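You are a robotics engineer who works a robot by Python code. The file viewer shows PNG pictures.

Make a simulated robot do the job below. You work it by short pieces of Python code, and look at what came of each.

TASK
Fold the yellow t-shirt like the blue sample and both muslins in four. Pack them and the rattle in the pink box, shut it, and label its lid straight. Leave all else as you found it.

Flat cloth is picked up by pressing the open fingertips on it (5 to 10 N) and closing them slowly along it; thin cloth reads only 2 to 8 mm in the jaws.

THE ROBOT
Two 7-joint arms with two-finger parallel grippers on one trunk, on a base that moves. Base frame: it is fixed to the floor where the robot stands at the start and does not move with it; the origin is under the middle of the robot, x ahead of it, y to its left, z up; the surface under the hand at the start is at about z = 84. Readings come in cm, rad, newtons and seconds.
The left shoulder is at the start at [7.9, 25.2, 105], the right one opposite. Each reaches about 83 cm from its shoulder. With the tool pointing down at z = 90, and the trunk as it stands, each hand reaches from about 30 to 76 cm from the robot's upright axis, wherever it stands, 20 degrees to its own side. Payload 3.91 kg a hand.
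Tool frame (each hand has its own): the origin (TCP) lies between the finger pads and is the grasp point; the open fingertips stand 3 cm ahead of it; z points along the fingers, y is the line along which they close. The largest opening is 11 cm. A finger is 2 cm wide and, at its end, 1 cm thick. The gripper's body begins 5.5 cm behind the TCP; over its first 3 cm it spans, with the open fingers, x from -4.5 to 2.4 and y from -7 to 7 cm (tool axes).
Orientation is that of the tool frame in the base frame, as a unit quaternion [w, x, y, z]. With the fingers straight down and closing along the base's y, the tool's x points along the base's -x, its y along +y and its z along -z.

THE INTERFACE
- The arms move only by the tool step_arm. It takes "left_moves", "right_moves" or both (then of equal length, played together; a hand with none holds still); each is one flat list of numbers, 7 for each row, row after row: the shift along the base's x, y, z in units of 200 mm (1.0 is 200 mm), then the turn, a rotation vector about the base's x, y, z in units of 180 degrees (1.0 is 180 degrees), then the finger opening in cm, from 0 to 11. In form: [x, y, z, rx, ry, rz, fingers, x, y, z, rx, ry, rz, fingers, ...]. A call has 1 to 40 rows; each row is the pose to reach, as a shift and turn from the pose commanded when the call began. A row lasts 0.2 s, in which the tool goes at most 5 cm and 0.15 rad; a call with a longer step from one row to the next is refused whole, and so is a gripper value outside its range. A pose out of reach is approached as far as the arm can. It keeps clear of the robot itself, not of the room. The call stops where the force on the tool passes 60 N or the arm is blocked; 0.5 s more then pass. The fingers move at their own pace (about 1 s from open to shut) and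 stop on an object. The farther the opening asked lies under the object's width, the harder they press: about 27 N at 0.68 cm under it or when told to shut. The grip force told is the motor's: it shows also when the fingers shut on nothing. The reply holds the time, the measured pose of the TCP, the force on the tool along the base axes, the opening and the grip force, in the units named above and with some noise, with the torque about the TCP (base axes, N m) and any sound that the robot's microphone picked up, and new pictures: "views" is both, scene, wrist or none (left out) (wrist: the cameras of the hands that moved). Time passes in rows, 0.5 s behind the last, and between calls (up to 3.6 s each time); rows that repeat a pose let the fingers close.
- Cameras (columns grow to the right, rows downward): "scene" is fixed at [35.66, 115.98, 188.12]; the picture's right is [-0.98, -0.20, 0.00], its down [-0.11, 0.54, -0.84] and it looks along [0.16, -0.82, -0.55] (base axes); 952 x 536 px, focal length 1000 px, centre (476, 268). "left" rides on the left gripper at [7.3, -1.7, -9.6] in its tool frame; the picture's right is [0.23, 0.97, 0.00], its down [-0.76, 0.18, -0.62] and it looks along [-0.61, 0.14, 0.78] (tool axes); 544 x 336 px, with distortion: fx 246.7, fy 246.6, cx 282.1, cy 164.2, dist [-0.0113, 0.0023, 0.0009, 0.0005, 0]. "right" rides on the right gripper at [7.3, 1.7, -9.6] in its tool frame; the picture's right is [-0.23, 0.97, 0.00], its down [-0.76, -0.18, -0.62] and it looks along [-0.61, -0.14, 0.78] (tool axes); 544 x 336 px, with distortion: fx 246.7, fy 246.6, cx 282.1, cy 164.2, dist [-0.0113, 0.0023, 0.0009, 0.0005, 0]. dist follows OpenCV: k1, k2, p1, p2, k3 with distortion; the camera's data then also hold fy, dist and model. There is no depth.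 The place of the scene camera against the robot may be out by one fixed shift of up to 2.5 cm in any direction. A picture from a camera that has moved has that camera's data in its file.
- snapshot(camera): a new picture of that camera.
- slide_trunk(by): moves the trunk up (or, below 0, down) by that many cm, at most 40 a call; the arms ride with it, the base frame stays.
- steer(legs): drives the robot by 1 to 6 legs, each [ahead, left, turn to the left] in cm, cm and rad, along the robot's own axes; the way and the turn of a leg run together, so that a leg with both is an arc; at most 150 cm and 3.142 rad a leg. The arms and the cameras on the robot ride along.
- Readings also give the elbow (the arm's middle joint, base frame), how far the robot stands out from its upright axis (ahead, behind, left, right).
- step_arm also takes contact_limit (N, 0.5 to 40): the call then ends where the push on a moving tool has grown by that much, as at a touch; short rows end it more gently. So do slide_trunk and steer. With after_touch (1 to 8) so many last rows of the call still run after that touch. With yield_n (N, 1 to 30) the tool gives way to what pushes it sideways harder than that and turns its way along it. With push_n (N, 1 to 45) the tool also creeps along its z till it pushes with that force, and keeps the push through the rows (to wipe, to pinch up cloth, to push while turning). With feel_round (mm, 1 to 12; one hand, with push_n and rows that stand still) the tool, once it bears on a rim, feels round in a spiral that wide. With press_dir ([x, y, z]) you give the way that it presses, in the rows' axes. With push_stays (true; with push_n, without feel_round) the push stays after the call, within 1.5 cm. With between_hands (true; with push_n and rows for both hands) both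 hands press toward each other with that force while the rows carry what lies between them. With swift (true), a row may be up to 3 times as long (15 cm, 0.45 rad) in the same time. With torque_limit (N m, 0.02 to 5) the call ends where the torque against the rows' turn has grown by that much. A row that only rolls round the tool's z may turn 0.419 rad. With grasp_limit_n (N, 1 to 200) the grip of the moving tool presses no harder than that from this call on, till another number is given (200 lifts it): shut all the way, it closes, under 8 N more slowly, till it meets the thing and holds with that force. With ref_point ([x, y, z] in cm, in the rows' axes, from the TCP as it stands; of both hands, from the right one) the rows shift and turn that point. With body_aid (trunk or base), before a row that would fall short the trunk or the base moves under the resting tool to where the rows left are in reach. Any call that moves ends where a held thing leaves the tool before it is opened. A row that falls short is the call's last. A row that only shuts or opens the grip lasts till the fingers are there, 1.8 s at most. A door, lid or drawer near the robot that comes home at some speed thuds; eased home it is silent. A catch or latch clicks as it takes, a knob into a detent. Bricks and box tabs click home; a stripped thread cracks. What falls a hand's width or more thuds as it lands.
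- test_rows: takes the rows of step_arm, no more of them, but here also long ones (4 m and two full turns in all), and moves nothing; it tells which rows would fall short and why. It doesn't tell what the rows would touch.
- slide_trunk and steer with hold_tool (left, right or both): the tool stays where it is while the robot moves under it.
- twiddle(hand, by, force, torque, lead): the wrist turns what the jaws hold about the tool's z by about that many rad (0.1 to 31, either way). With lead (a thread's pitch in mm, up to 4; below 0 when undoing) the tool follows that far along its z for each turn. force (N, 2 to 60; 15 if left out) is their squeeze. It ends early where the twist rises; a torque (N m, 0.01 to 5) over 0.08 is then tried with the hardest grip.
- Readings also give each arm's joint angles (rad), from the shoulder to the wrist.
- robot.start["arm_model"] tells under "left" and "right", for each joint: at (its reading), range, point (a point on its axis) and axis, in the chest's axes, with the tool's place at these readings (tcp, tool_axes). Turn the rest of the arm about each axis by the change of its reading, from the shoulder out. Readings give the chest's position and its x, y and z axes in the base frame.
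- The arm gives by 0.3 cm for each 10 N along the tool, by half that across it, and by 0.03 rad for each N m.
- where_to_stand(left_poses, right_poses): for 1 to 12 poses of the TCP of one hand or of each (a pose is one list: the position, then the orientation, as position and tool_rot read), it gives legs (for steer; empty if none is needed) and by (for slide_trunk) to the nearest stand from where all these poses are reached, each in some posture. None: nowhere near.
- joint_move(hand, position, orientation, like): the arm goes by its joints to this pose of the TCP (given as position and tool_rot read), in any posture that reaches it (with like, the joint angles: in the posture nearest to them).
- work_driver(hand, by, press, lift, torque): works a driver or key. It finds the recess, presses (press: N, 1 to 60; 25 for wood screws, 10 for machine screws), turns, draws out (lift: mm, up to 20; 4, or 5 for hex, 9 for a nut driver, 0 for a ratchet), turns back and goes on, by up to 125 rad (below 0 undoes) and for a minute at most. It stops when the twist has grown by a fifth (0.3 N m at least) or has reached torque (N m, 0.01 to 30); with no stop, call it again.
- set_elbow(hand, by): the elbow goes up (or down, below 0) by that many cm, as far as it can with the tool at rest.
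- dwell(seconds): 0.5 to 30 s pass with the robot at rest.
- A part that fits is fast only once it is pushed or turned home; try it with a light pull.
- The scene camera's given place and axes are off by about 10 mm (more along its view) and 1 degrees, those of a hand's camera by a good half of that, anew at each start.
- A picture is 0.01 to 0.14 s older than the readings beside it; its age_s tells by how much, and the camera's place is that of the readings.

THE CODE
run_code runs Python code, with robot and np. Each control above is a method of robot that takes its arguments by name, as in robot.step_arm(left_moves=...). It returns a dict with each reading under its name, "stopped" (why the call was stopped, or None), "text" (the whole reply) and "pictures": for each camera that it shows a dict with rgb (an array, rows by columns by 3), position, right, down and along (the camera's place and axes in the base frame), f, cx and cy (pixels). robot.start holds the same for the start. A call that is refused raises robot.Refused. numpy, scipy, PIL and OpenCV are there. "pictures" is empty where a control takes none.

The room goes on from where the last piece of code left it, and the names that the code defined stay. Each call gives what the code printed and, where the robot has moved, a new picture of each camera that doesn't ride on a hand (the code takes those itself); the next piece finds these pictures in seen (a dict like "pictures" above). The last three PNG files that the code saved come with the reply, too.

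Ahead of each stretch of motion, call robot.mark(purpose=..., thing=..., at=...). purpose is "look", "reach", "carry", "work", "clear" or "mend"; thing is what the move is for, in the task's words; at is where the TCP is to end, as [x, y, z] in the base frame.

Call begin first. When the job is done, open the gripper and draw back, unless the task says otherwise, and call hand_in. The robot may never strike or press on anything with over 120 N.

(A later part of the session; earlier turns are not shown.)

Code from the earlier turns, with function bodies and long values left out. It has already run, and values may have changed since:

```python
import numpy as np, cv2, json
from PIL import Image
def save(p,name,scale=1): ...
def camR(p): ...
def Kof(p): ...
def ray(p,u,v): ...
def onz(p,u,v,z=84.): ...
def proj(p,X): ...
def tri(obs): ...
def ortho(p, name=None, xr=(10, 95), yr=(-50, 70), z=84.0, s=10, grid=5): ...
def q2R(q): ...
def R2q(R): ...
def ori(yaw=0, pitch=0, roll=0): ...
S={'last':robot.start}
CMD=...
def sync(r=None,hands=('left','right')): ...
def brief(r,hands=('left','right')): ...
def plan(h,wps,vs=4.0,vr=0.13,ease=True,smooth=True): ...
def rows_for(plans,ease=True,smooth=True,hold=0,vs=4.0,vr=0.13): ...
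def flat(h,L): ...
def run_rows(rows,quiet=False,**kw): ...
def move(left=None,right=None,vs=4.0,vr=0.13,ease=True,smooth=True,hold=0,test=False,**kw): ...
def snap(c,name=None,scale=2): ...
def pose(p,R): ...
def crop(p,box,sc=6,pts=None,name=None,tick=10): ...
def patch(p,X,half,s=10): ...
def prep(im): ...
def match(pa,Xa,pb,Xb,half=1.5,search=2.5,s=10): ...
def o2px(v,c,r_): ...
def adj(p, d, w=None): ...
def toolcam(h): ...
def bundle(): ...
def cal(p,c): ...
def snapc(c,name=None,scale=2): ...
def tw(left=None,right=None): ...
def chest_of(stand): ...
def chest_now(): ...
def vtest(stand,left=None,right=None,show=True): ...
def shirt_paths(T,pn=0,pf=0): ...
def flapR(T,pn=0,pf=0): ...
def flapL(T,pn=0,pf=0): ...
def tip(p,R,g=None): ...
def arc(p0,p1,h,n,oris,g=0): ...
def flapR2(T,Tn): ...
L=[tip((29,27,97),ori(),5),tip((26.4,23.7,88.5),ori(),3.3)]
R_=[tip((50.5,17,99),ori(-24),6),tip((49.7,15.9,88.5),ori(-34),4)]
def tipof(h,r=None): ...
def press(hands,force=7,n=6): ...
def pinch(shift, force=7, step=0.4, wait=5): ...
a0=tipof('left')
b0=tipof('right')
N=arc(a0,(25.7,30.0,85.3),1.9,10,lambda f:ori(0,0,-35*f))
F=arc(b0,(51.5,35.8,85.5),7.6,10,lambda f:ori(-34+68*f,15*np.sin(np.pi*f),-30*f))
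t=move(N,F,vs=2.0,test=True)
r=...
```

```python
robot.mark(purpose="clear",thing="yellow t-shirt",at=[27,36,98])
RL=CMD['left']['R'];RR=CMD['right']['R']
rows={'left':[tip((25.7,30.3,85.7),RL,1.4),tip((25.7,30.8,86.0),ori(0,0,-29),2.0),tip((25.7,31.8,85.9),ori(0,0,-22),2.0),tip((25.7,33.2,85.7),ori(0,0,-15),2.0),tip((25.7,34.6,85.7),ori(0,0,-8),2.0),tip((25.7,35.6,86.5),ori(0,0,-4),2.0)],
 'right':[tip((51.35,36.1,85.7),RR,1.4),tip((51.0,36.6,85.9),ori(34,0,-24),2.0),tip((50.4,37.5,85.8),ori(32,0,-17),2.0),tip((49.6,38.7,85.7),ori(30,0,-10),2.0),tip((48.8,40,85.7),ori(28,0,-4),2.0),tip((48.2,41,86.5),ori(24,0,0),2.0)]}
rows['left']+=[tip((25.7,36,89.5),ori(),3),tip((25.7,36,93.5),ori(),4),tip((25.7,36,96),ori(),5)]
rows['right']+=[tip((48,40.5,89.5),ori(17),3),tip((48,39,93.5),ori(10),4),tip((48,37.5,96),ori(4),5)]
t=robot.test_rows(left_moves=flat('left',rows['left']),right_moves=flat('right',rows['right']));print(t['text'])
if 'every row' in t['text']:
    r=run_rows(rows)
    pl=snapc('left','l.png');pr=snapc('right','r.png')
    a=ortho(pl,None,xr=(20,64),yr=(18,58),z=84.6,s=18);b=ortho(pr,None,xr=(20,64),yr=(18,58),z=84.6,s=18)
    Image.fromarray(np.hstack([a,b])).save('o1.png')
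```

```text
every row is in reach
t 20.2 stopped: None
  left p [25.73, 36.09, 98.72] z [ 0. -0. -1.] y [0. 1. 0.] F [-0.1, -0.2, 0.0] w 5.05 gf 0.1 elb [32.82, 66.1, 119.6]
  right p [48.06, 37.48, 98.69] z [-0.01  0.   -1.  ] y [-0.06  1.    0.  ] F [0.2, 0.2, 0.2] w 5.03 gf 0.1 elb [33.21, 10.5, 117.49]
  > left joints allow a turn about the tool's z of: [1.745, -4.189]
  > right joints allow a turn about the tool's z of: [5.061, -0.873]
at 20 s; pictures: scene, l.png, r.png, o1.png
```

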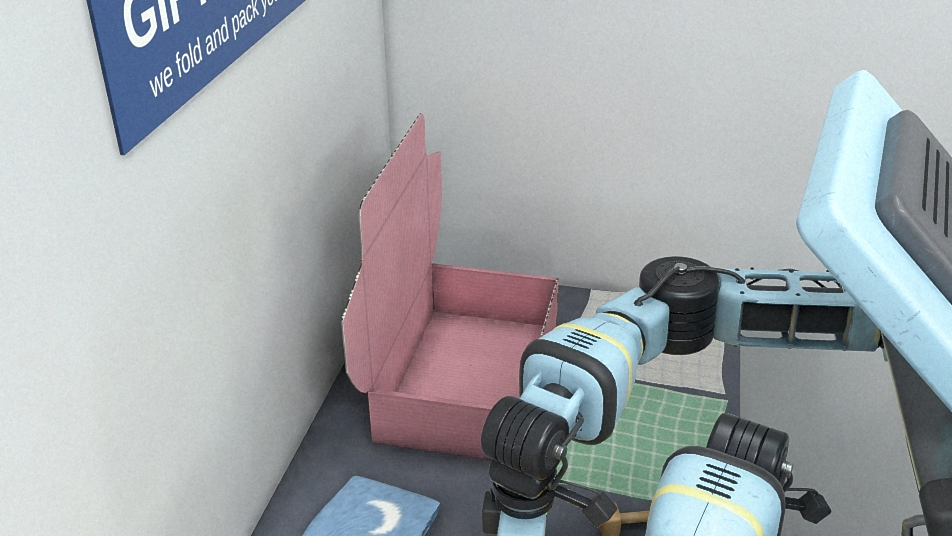

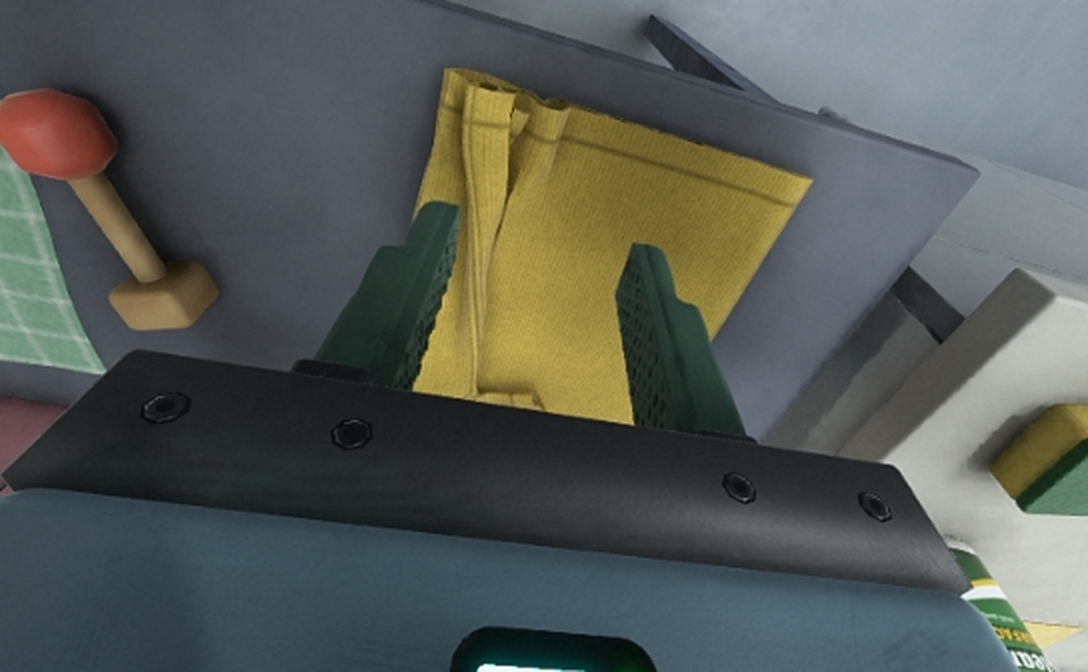

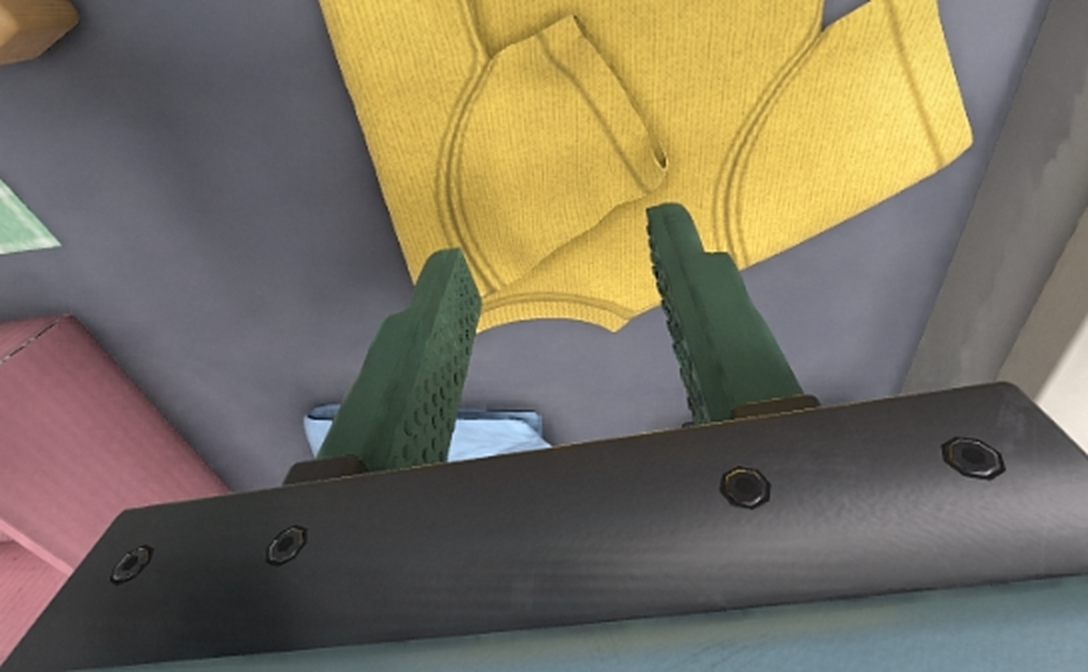

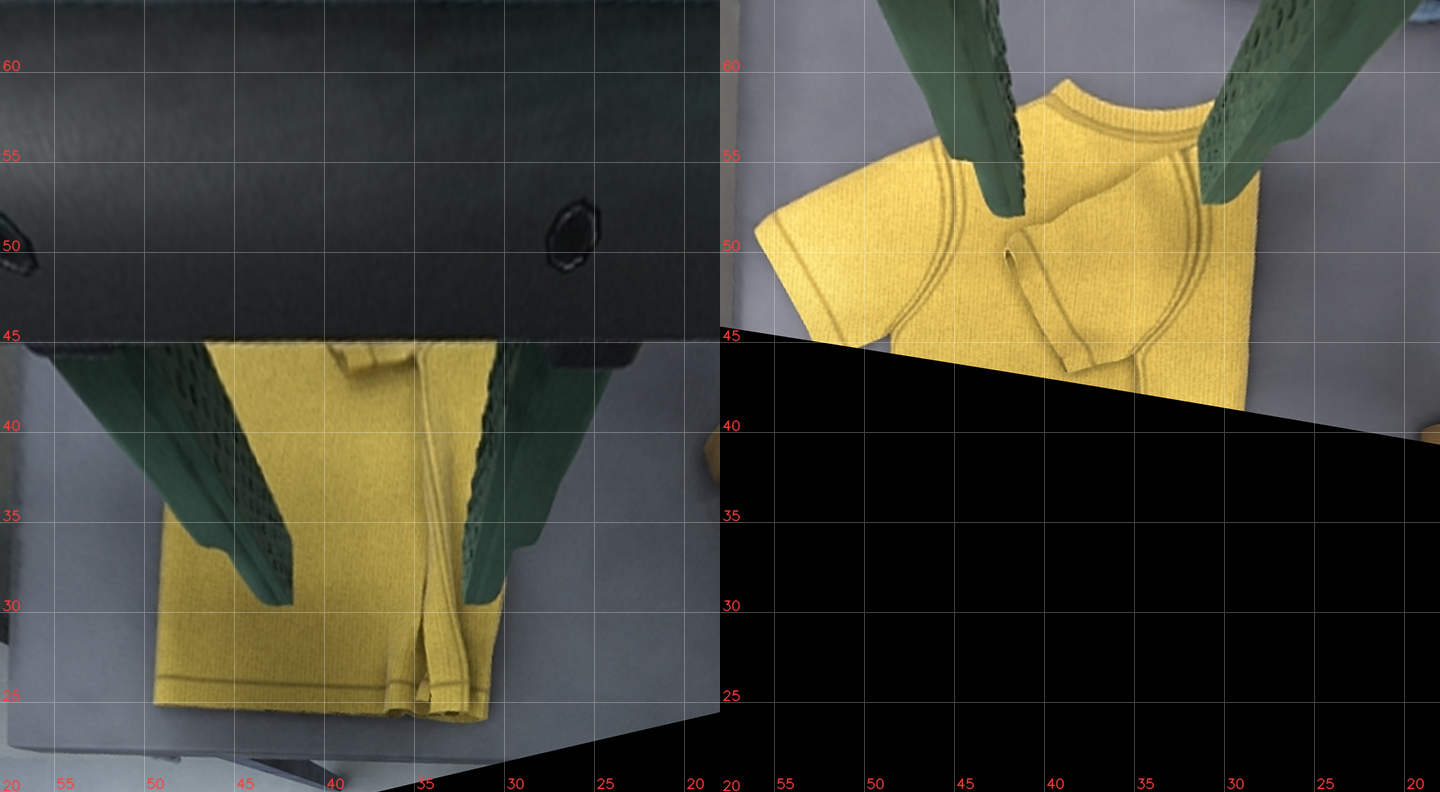

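```python
crop(pl,(205,20,305,130),11,name='c.png');ortho(pl,'o1.png',xr=(22,46),yr=(26,52),z=84.7,s=45,grid=1);
PH1=pl
```

```text
at 20 s; pictures: c.png, o1.png
```

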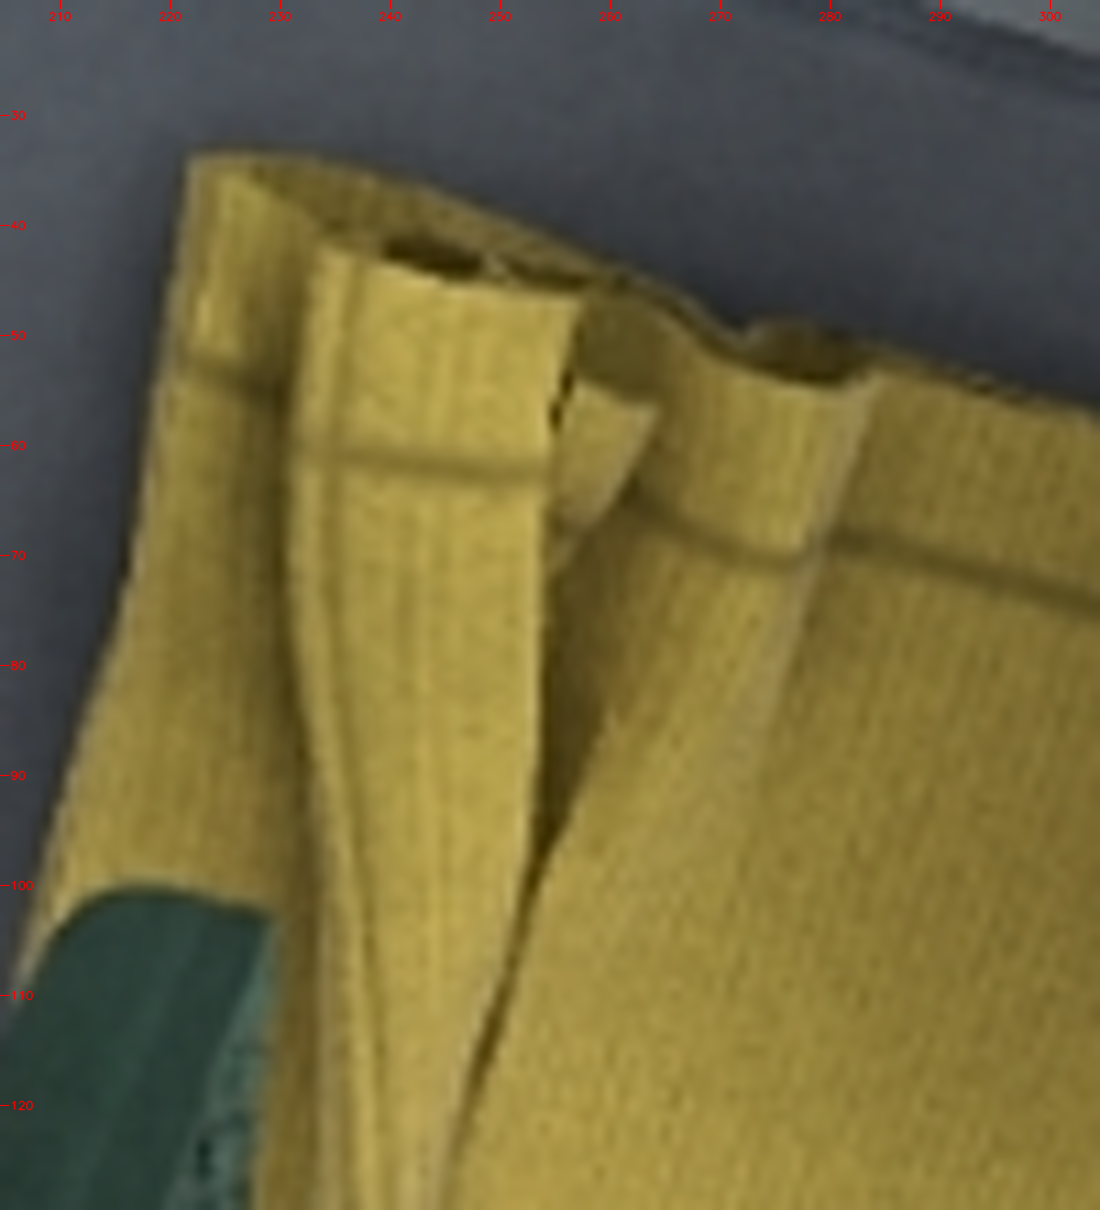

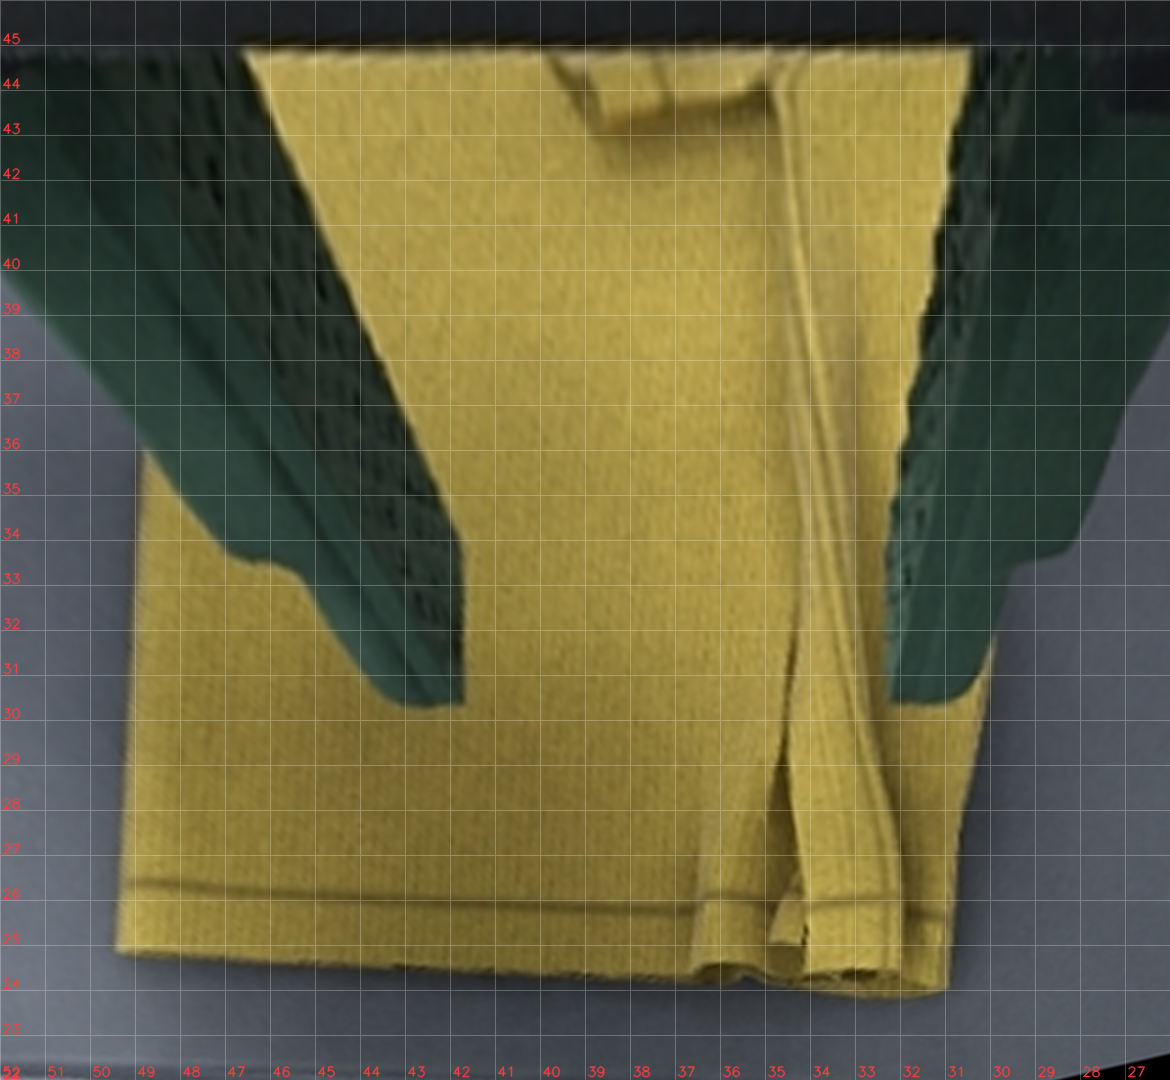

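```python
robot.mark(purpose="mend",thing="yellow t-shirt",at=[24.5,36.2,88])
Y=ori(-40)
L=[tip((33,50,97),ori(10),4),tip((47,54,94),ori(28),2.4)]
R_=[tip((44,33,91),ori(-18),2),tip((40.5,32.2,85.1),Y,0)]
t=move(L,R_,test=True)
Z=[tip((36,33.2,85.0),Y,0),tip((32,34.2,85.0),Y,0),tip((28,35.2,85.0),Y,0),tip((24.6,36.1,85.0),Y,0)]
U=[tip((24,36.3,87),Y,0),tip((25,36,91),ori(-20),3)]
tw(L+[L[-1]]*6,R_+Z+U)
if 'every row' in t['text']:
    r=move(L,R_)
    pa=snapc('right','r0.png')
    r=move(right=Z+U,vs=1.4)
    pl=snapc('left','l.png');pr=snapc('right','r.png')
```

```text
9 rows: every row is in reach
every row is in reach
t 22.5 stopped: None
  left p [47.06, 54.14, 96.72] z [-0. -0. -1.] y [-0.46  0.89 -0.  ] F [-0.2, -0.1, 0.1] w 2.35 gf 0.0 elb [27.8, 78.12, 118.29]
  right p [40.51, 32.17, 87.76] z [-0.  0. -1.] y [ 0.65  0.76 -0.  ] F [0.0, 0.3, 0.8] w 0.0 gf 21.2 elb [31.81, 2.79, 111.19]
  > left joints allow a turn about the tool's z of: [1.222, -4.538]
  > right joints allow a turn about the tool's z of: [4.363, -1.92]
t 26.6 stopped: None
  right p [25.08, 36.04, 93.69] z [-0. -0. -1.] y [ 0.34  0.94 -0.  ] F [-0.1, 0.1, -0.1] w 3.02 gf 0.0 elb [32.59, 6.08, 112.91]
  > right joints allow a turn about the tool's z of: [4.014, -2.094]
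at 27 s; pictures: scene, r0.png, l.png, r.png
```

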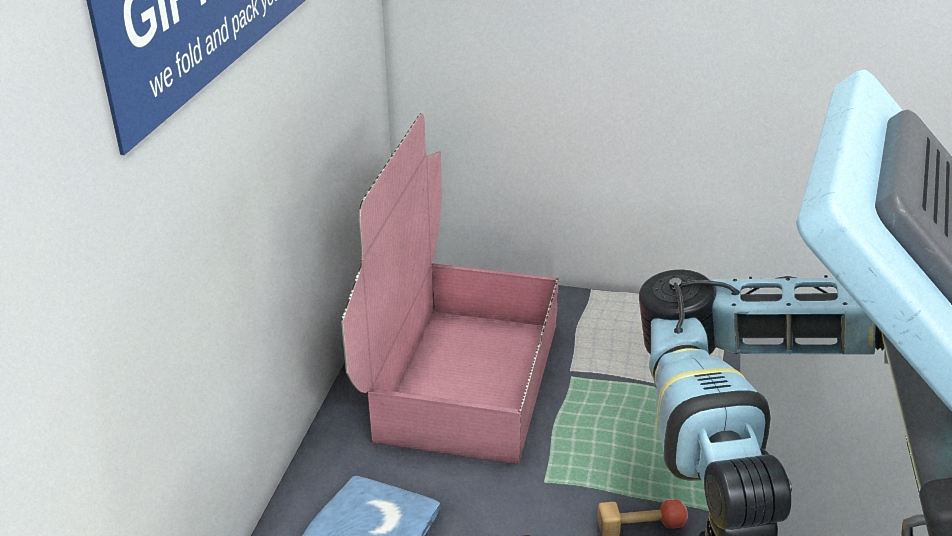

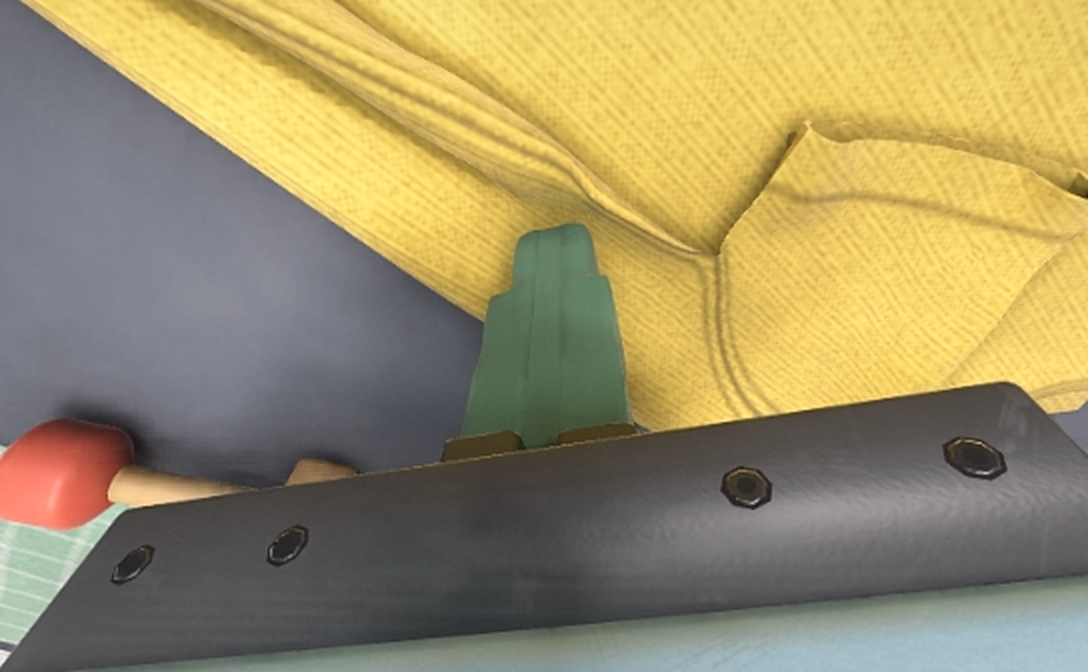

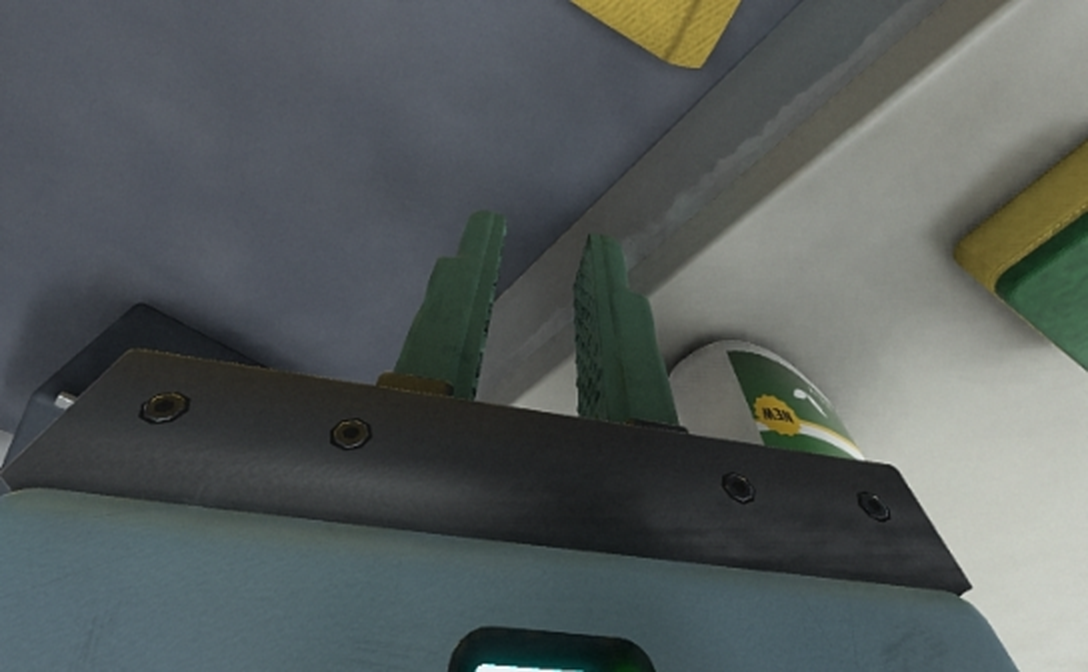

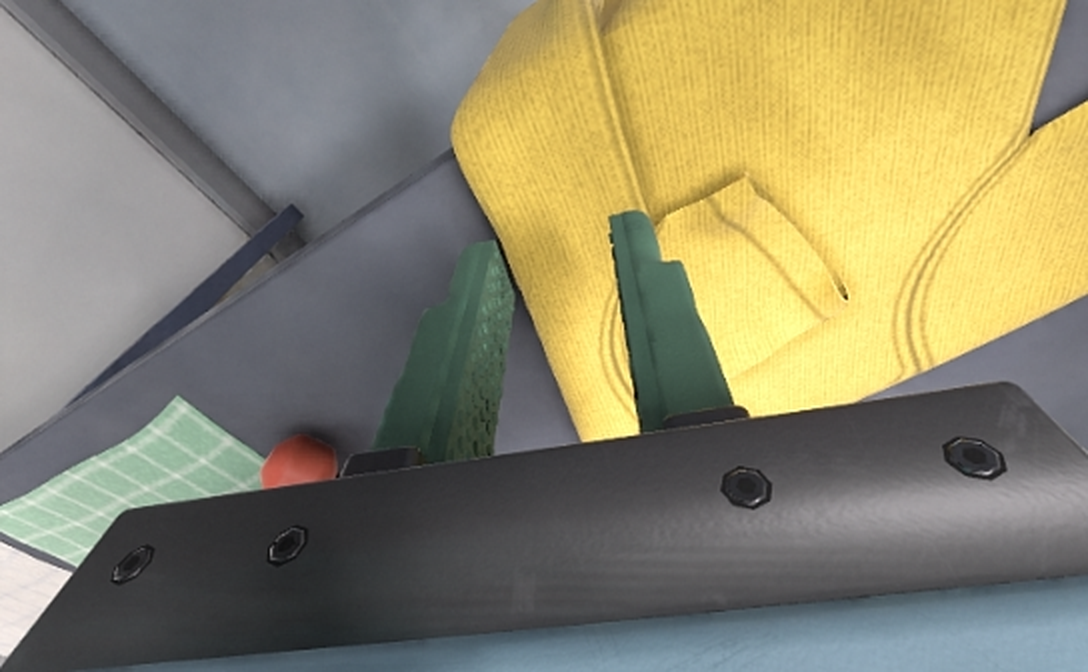

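```python
a=ortho(pl,None,xr=(12,62),yr=(18,62),z=84.3,s=17);b=ortho(pr,None,xr=(12,62),yr=(18,62),z=84.3,s=17)
Image.fromarray(np.hstack([a,b])).save('o1.png')
ps=snapc('scene');ortho(ps,'o2.png',xr=(15,60),yr=(-45,30),z=84.2,s=18);PS_M=ps
```

```text
at 27 s; pictures: o1.png, o2.png
```

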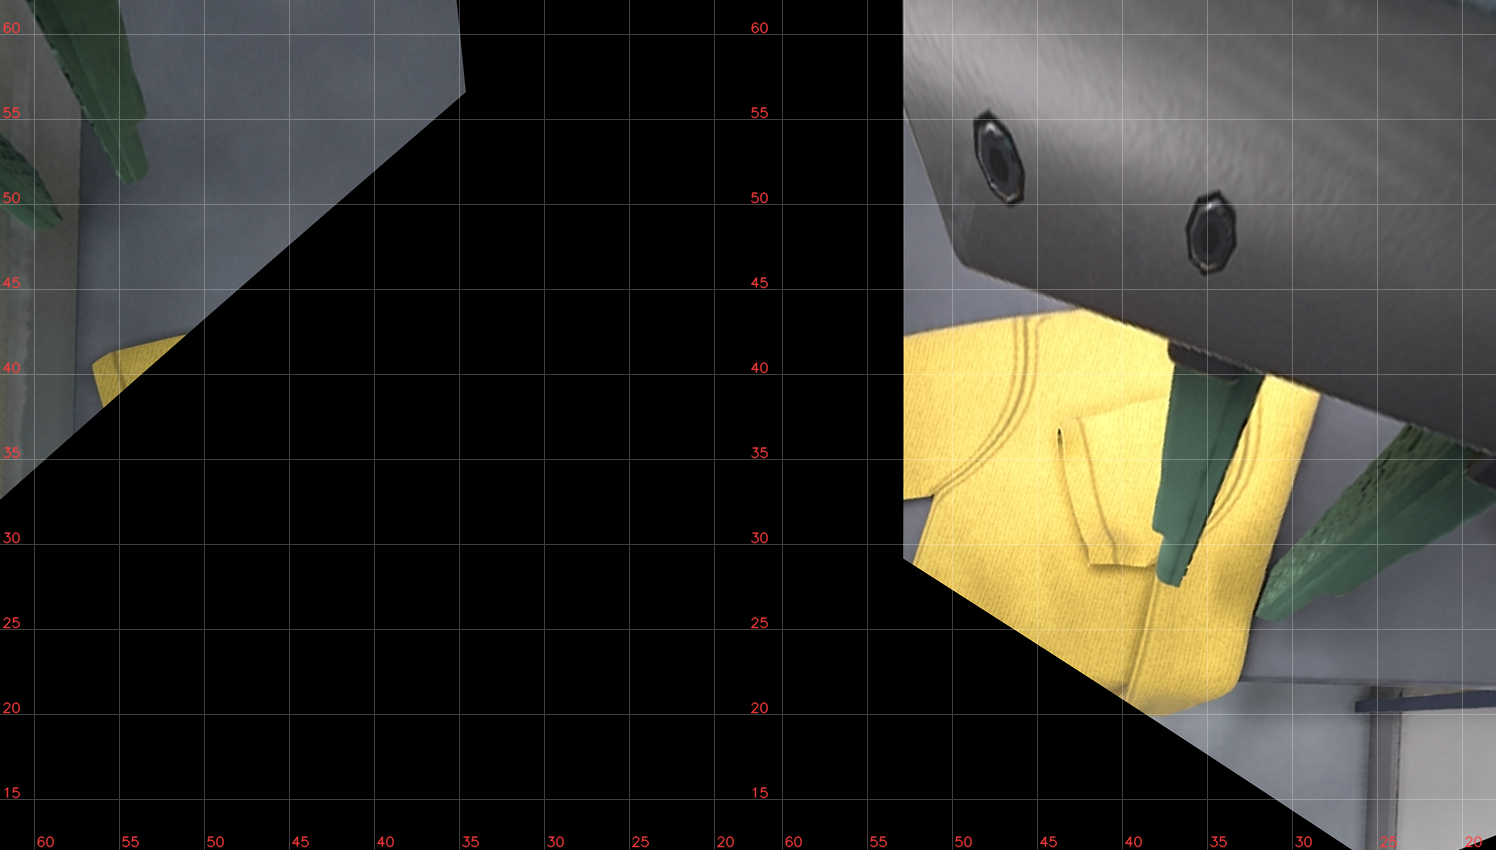

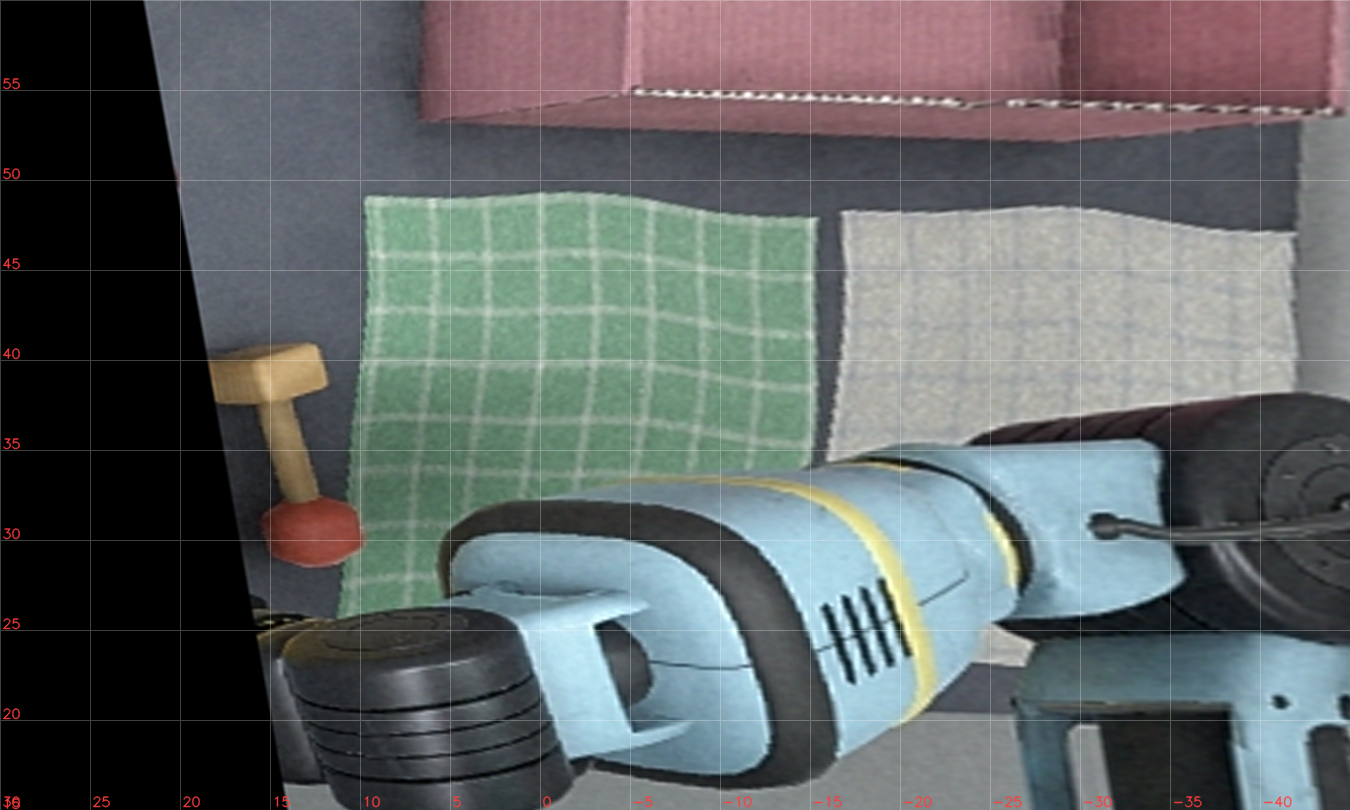

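```python
robot.mark(purpose="mend",thing="yellow t-shirt",at=[54.5,36.3,87.4])
A=[tip((34,37.5,90),ori(-17),9),tip((38.2,37.9,85.4),ori(-16.5,0,-1),11)]
B=[tip((46,36.5,84.6),ori(-8,0,-1),11),tip((54.5,36.3,84.6),ori(0,0,-1),11)]
t=move(right=A+B,test=True)
if 'every row' in t['text']:
    r=move(right=A,hold=1)
    pa=snapc('right','r0.png')
    ortho(pa,'o1.png',xr=(26,52),yr=(22,56),z=84.4,s=25)
```

```text
9 rows: every row is in reach
t 28.2 stopped: None
  right p [38.28, 37.91, 88.05] z [-0.01 -0.02 -1.  ] y [ 0.28  0.96 -0.02] F [-0.2, -0.1, 0.4] w 10.97 gf 0.1 elb [32.4, 8.31, 111.08]
  > right joints allow a turn about the tool's z of: [4.712, -1.571]
at 28 s; pictures: scene, r0.png, o1.png
```

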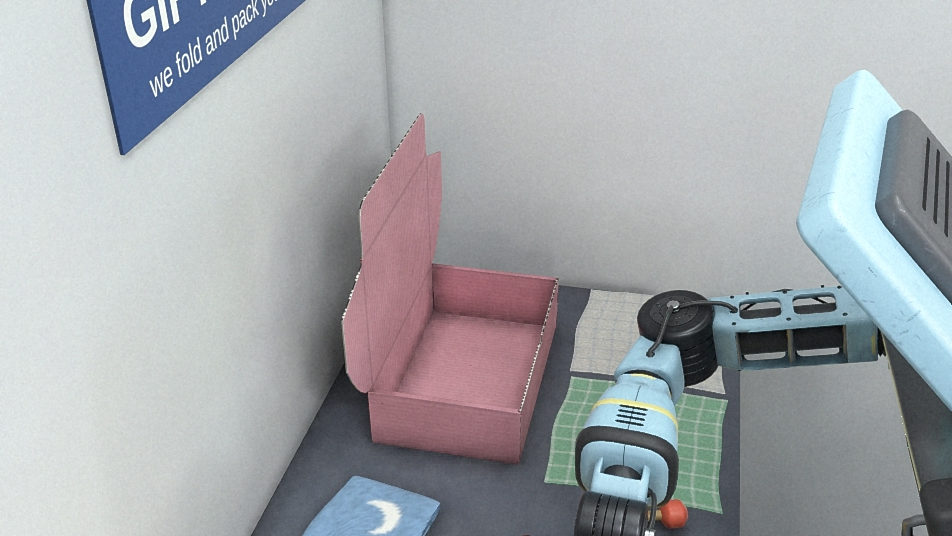

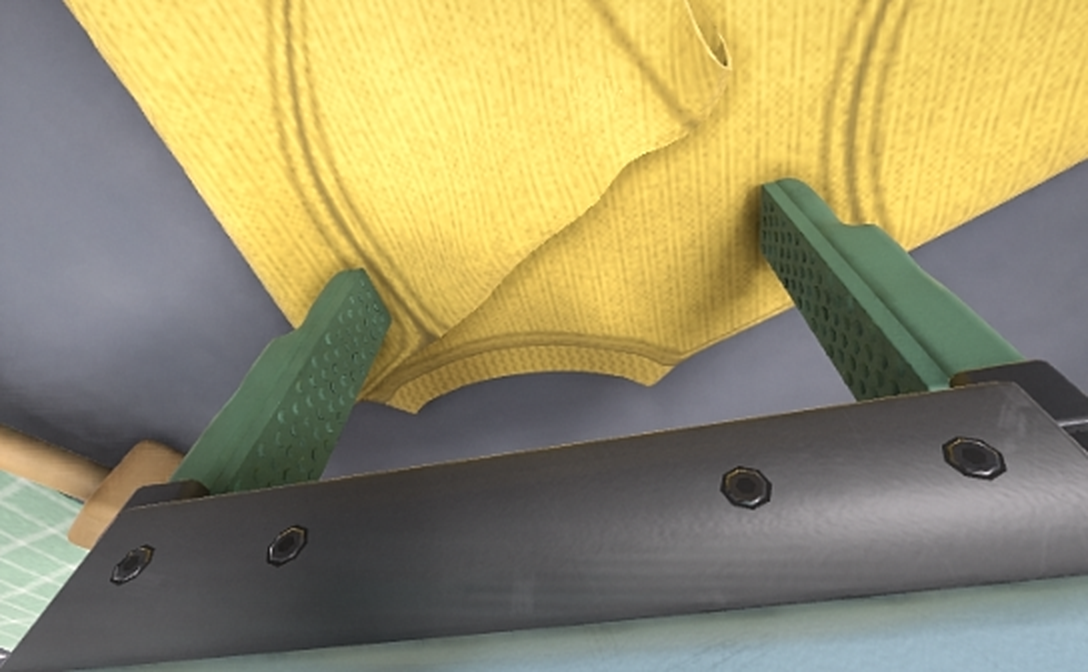

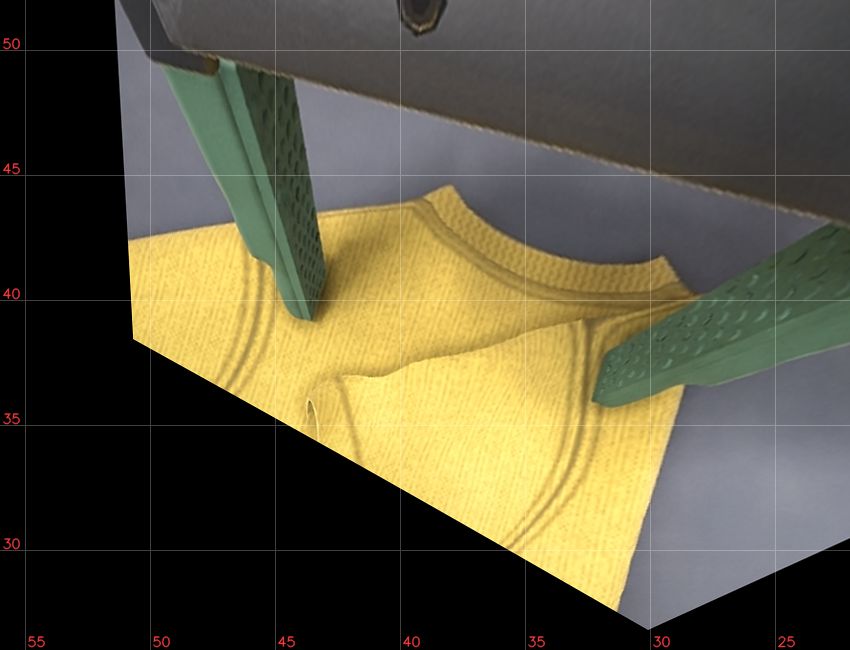

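```python
sync(hands=['right']);CMD['right']['g']=11
z0=tipof('right')[2]
c=CMD['right']
rows=rows_for({'right':plan('right',[tip((46,36.3,z0),ori(-7,0,-1),11),tip((54.8,36.2,z0),ori(0.5,0,-1),11)],1.3)})
rows['right']=[(c['p'],c['R'],11)]*4+rows['right']
r=run_rows(rows,quiet=True,push_n=6);brief(r,['right']);sync(r,['right']);print(tipof('right'))
p=tipof('right')
robot.mark(purpose="reach",thing="yellow t-shirt",at=[26,47,88])
r=move(right=[tip(p+[0,0,3],ori()),tip((43,36,95),ori()),tip((27,41,95),ori())])
pl=snapc('left','l.png');pr=snapc('right','r.png')
a=ortho(pl,None,xr=(20,64),yr=(22,62),z=84.3,s=18);b=ortho(pr,None,xr=(20,64),yr=(22,62),z=84.3,s=18)
Image.fromarray(np.hstack([a,b])).save('o1.png')
```

```text
t 32.2 stopped: None
  right p [54.66, 36.29, 87.59] z [ 0.   -0.02 -1.  ] y [-0.01  1.   -0.02] F [-1.3, -0.4, 5.2] w 10.97 gf 0.0 elb [31.71, 16.71, 111.91]
  > right joints allow a turn about the tool's z of: [5.411, -0.524]
[54.67223853 36.23005519 84.59062393]
t 34.7 stopped: None
  right p [27.11, 40.95, 97.72] z [-0.    0.01 -1.  ] y [-0.    1.    0.01] F [-0.2, -0.1, -0.3] w 10.97 gf 0.0 elb [33.09, 10.59, 116.01]
  > right joints allow a turn about the tool's z of: [4.363, -1.571]
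at 35 s; pictures: scene, l.png, r.png, o1.png
```

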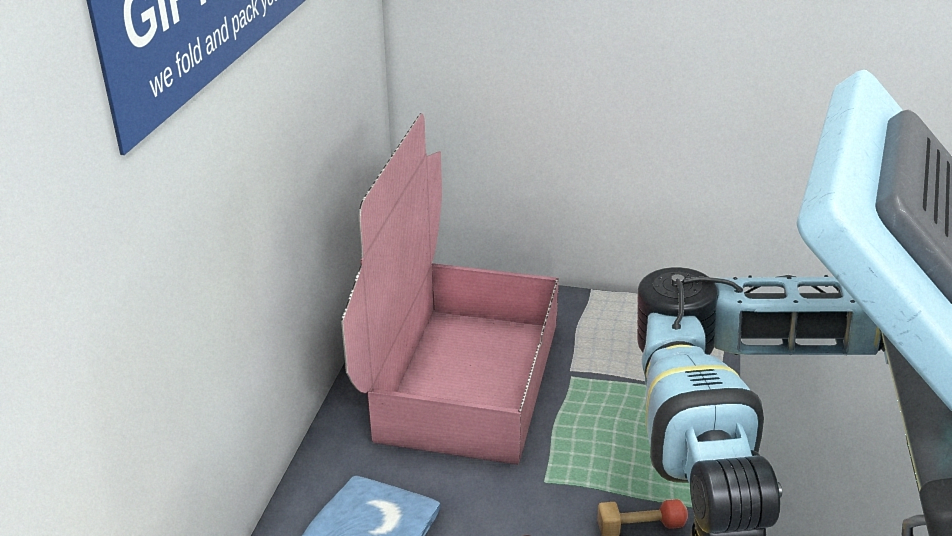

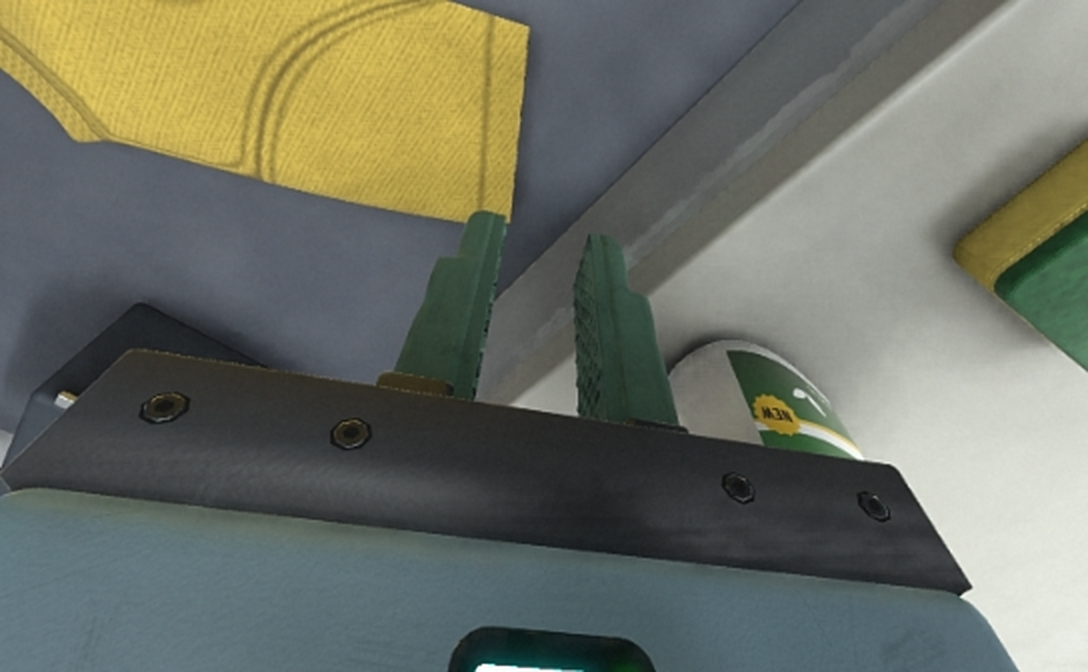

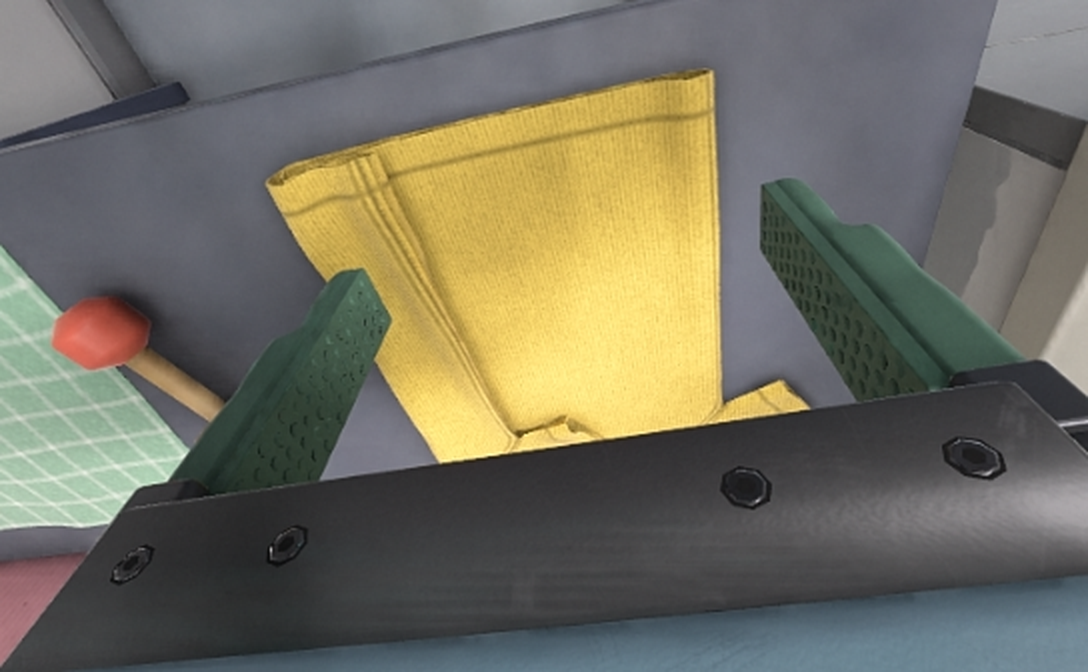

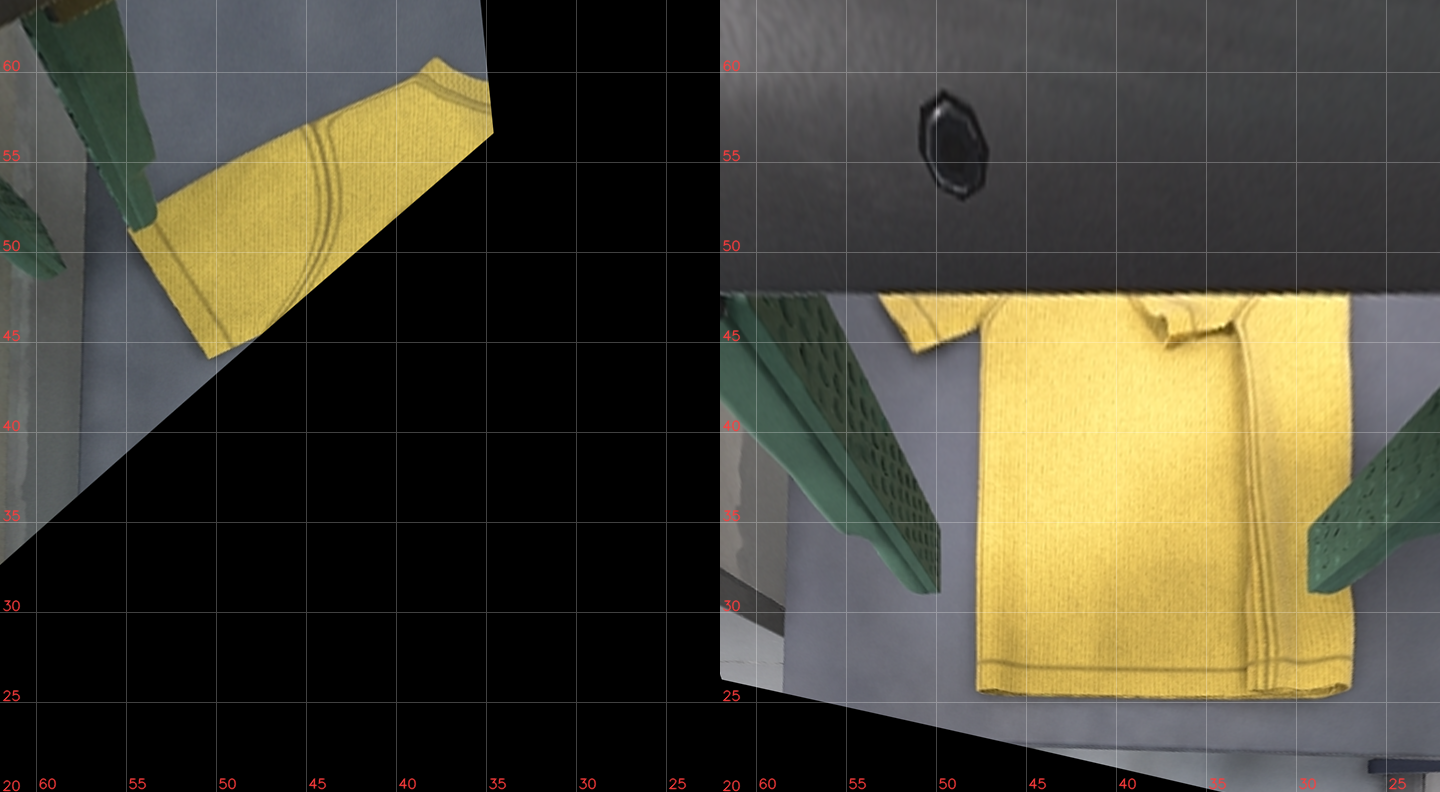

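```python
robot.mark(purpose="reach",thing="yellow t-shirt",at=[26.8,46,87.5])
L=[tip((49.5,51.7,88),ori(32),3.0),tip((49.7,51.5,85.1),ori(32),3.0)]
R_=[tip((26.8,45.6,88),ori(),2.8),tip((26.8,45.85,85.2),ori(),2.8)]
t=move(L,R_,test=True)
if 'every row' in t['text']:
    r=move(L,R_,vs=3)
    pl=snapc('left');pr=snapc('right')
    a=ortho(pl,None,xr=(42,58),yr=(42,60),z=84.4,s=36,grid=1);b=ortho(pr,None,xr=(20,36),yr=(37,55),z=84.4,s=36,grid=1)
    Image.fromarray(np.hstack([a,b])).save('o1.png')
```

```text
4 rows: every row is in reach
t 36.2 stopped: None
  left p [49.78, 51.56, 87.9] z [-0. -0. -1.] y [-0.53  0.85 -0.  ] F [0.0, -0.1, 0.3] w 2.85 gf 0.1 elb [29.88, 74.0, 114.1]
  right p [26.91, 45.86, 87.92] z [-0.  0. -1.] y [-0.01  1.    0.  ] F [-0.2, -0.3, 0.3] w 2.77 gf 0.0 elb [31.68, 15.49, 110.8]
  > left joints allow a turn about the tool's z of: [1.222, -4.712]
  > right joints allow a turn about the tool's z of: [4.538, -1.571]
at 36 s; pictures: scene, o1.png
```

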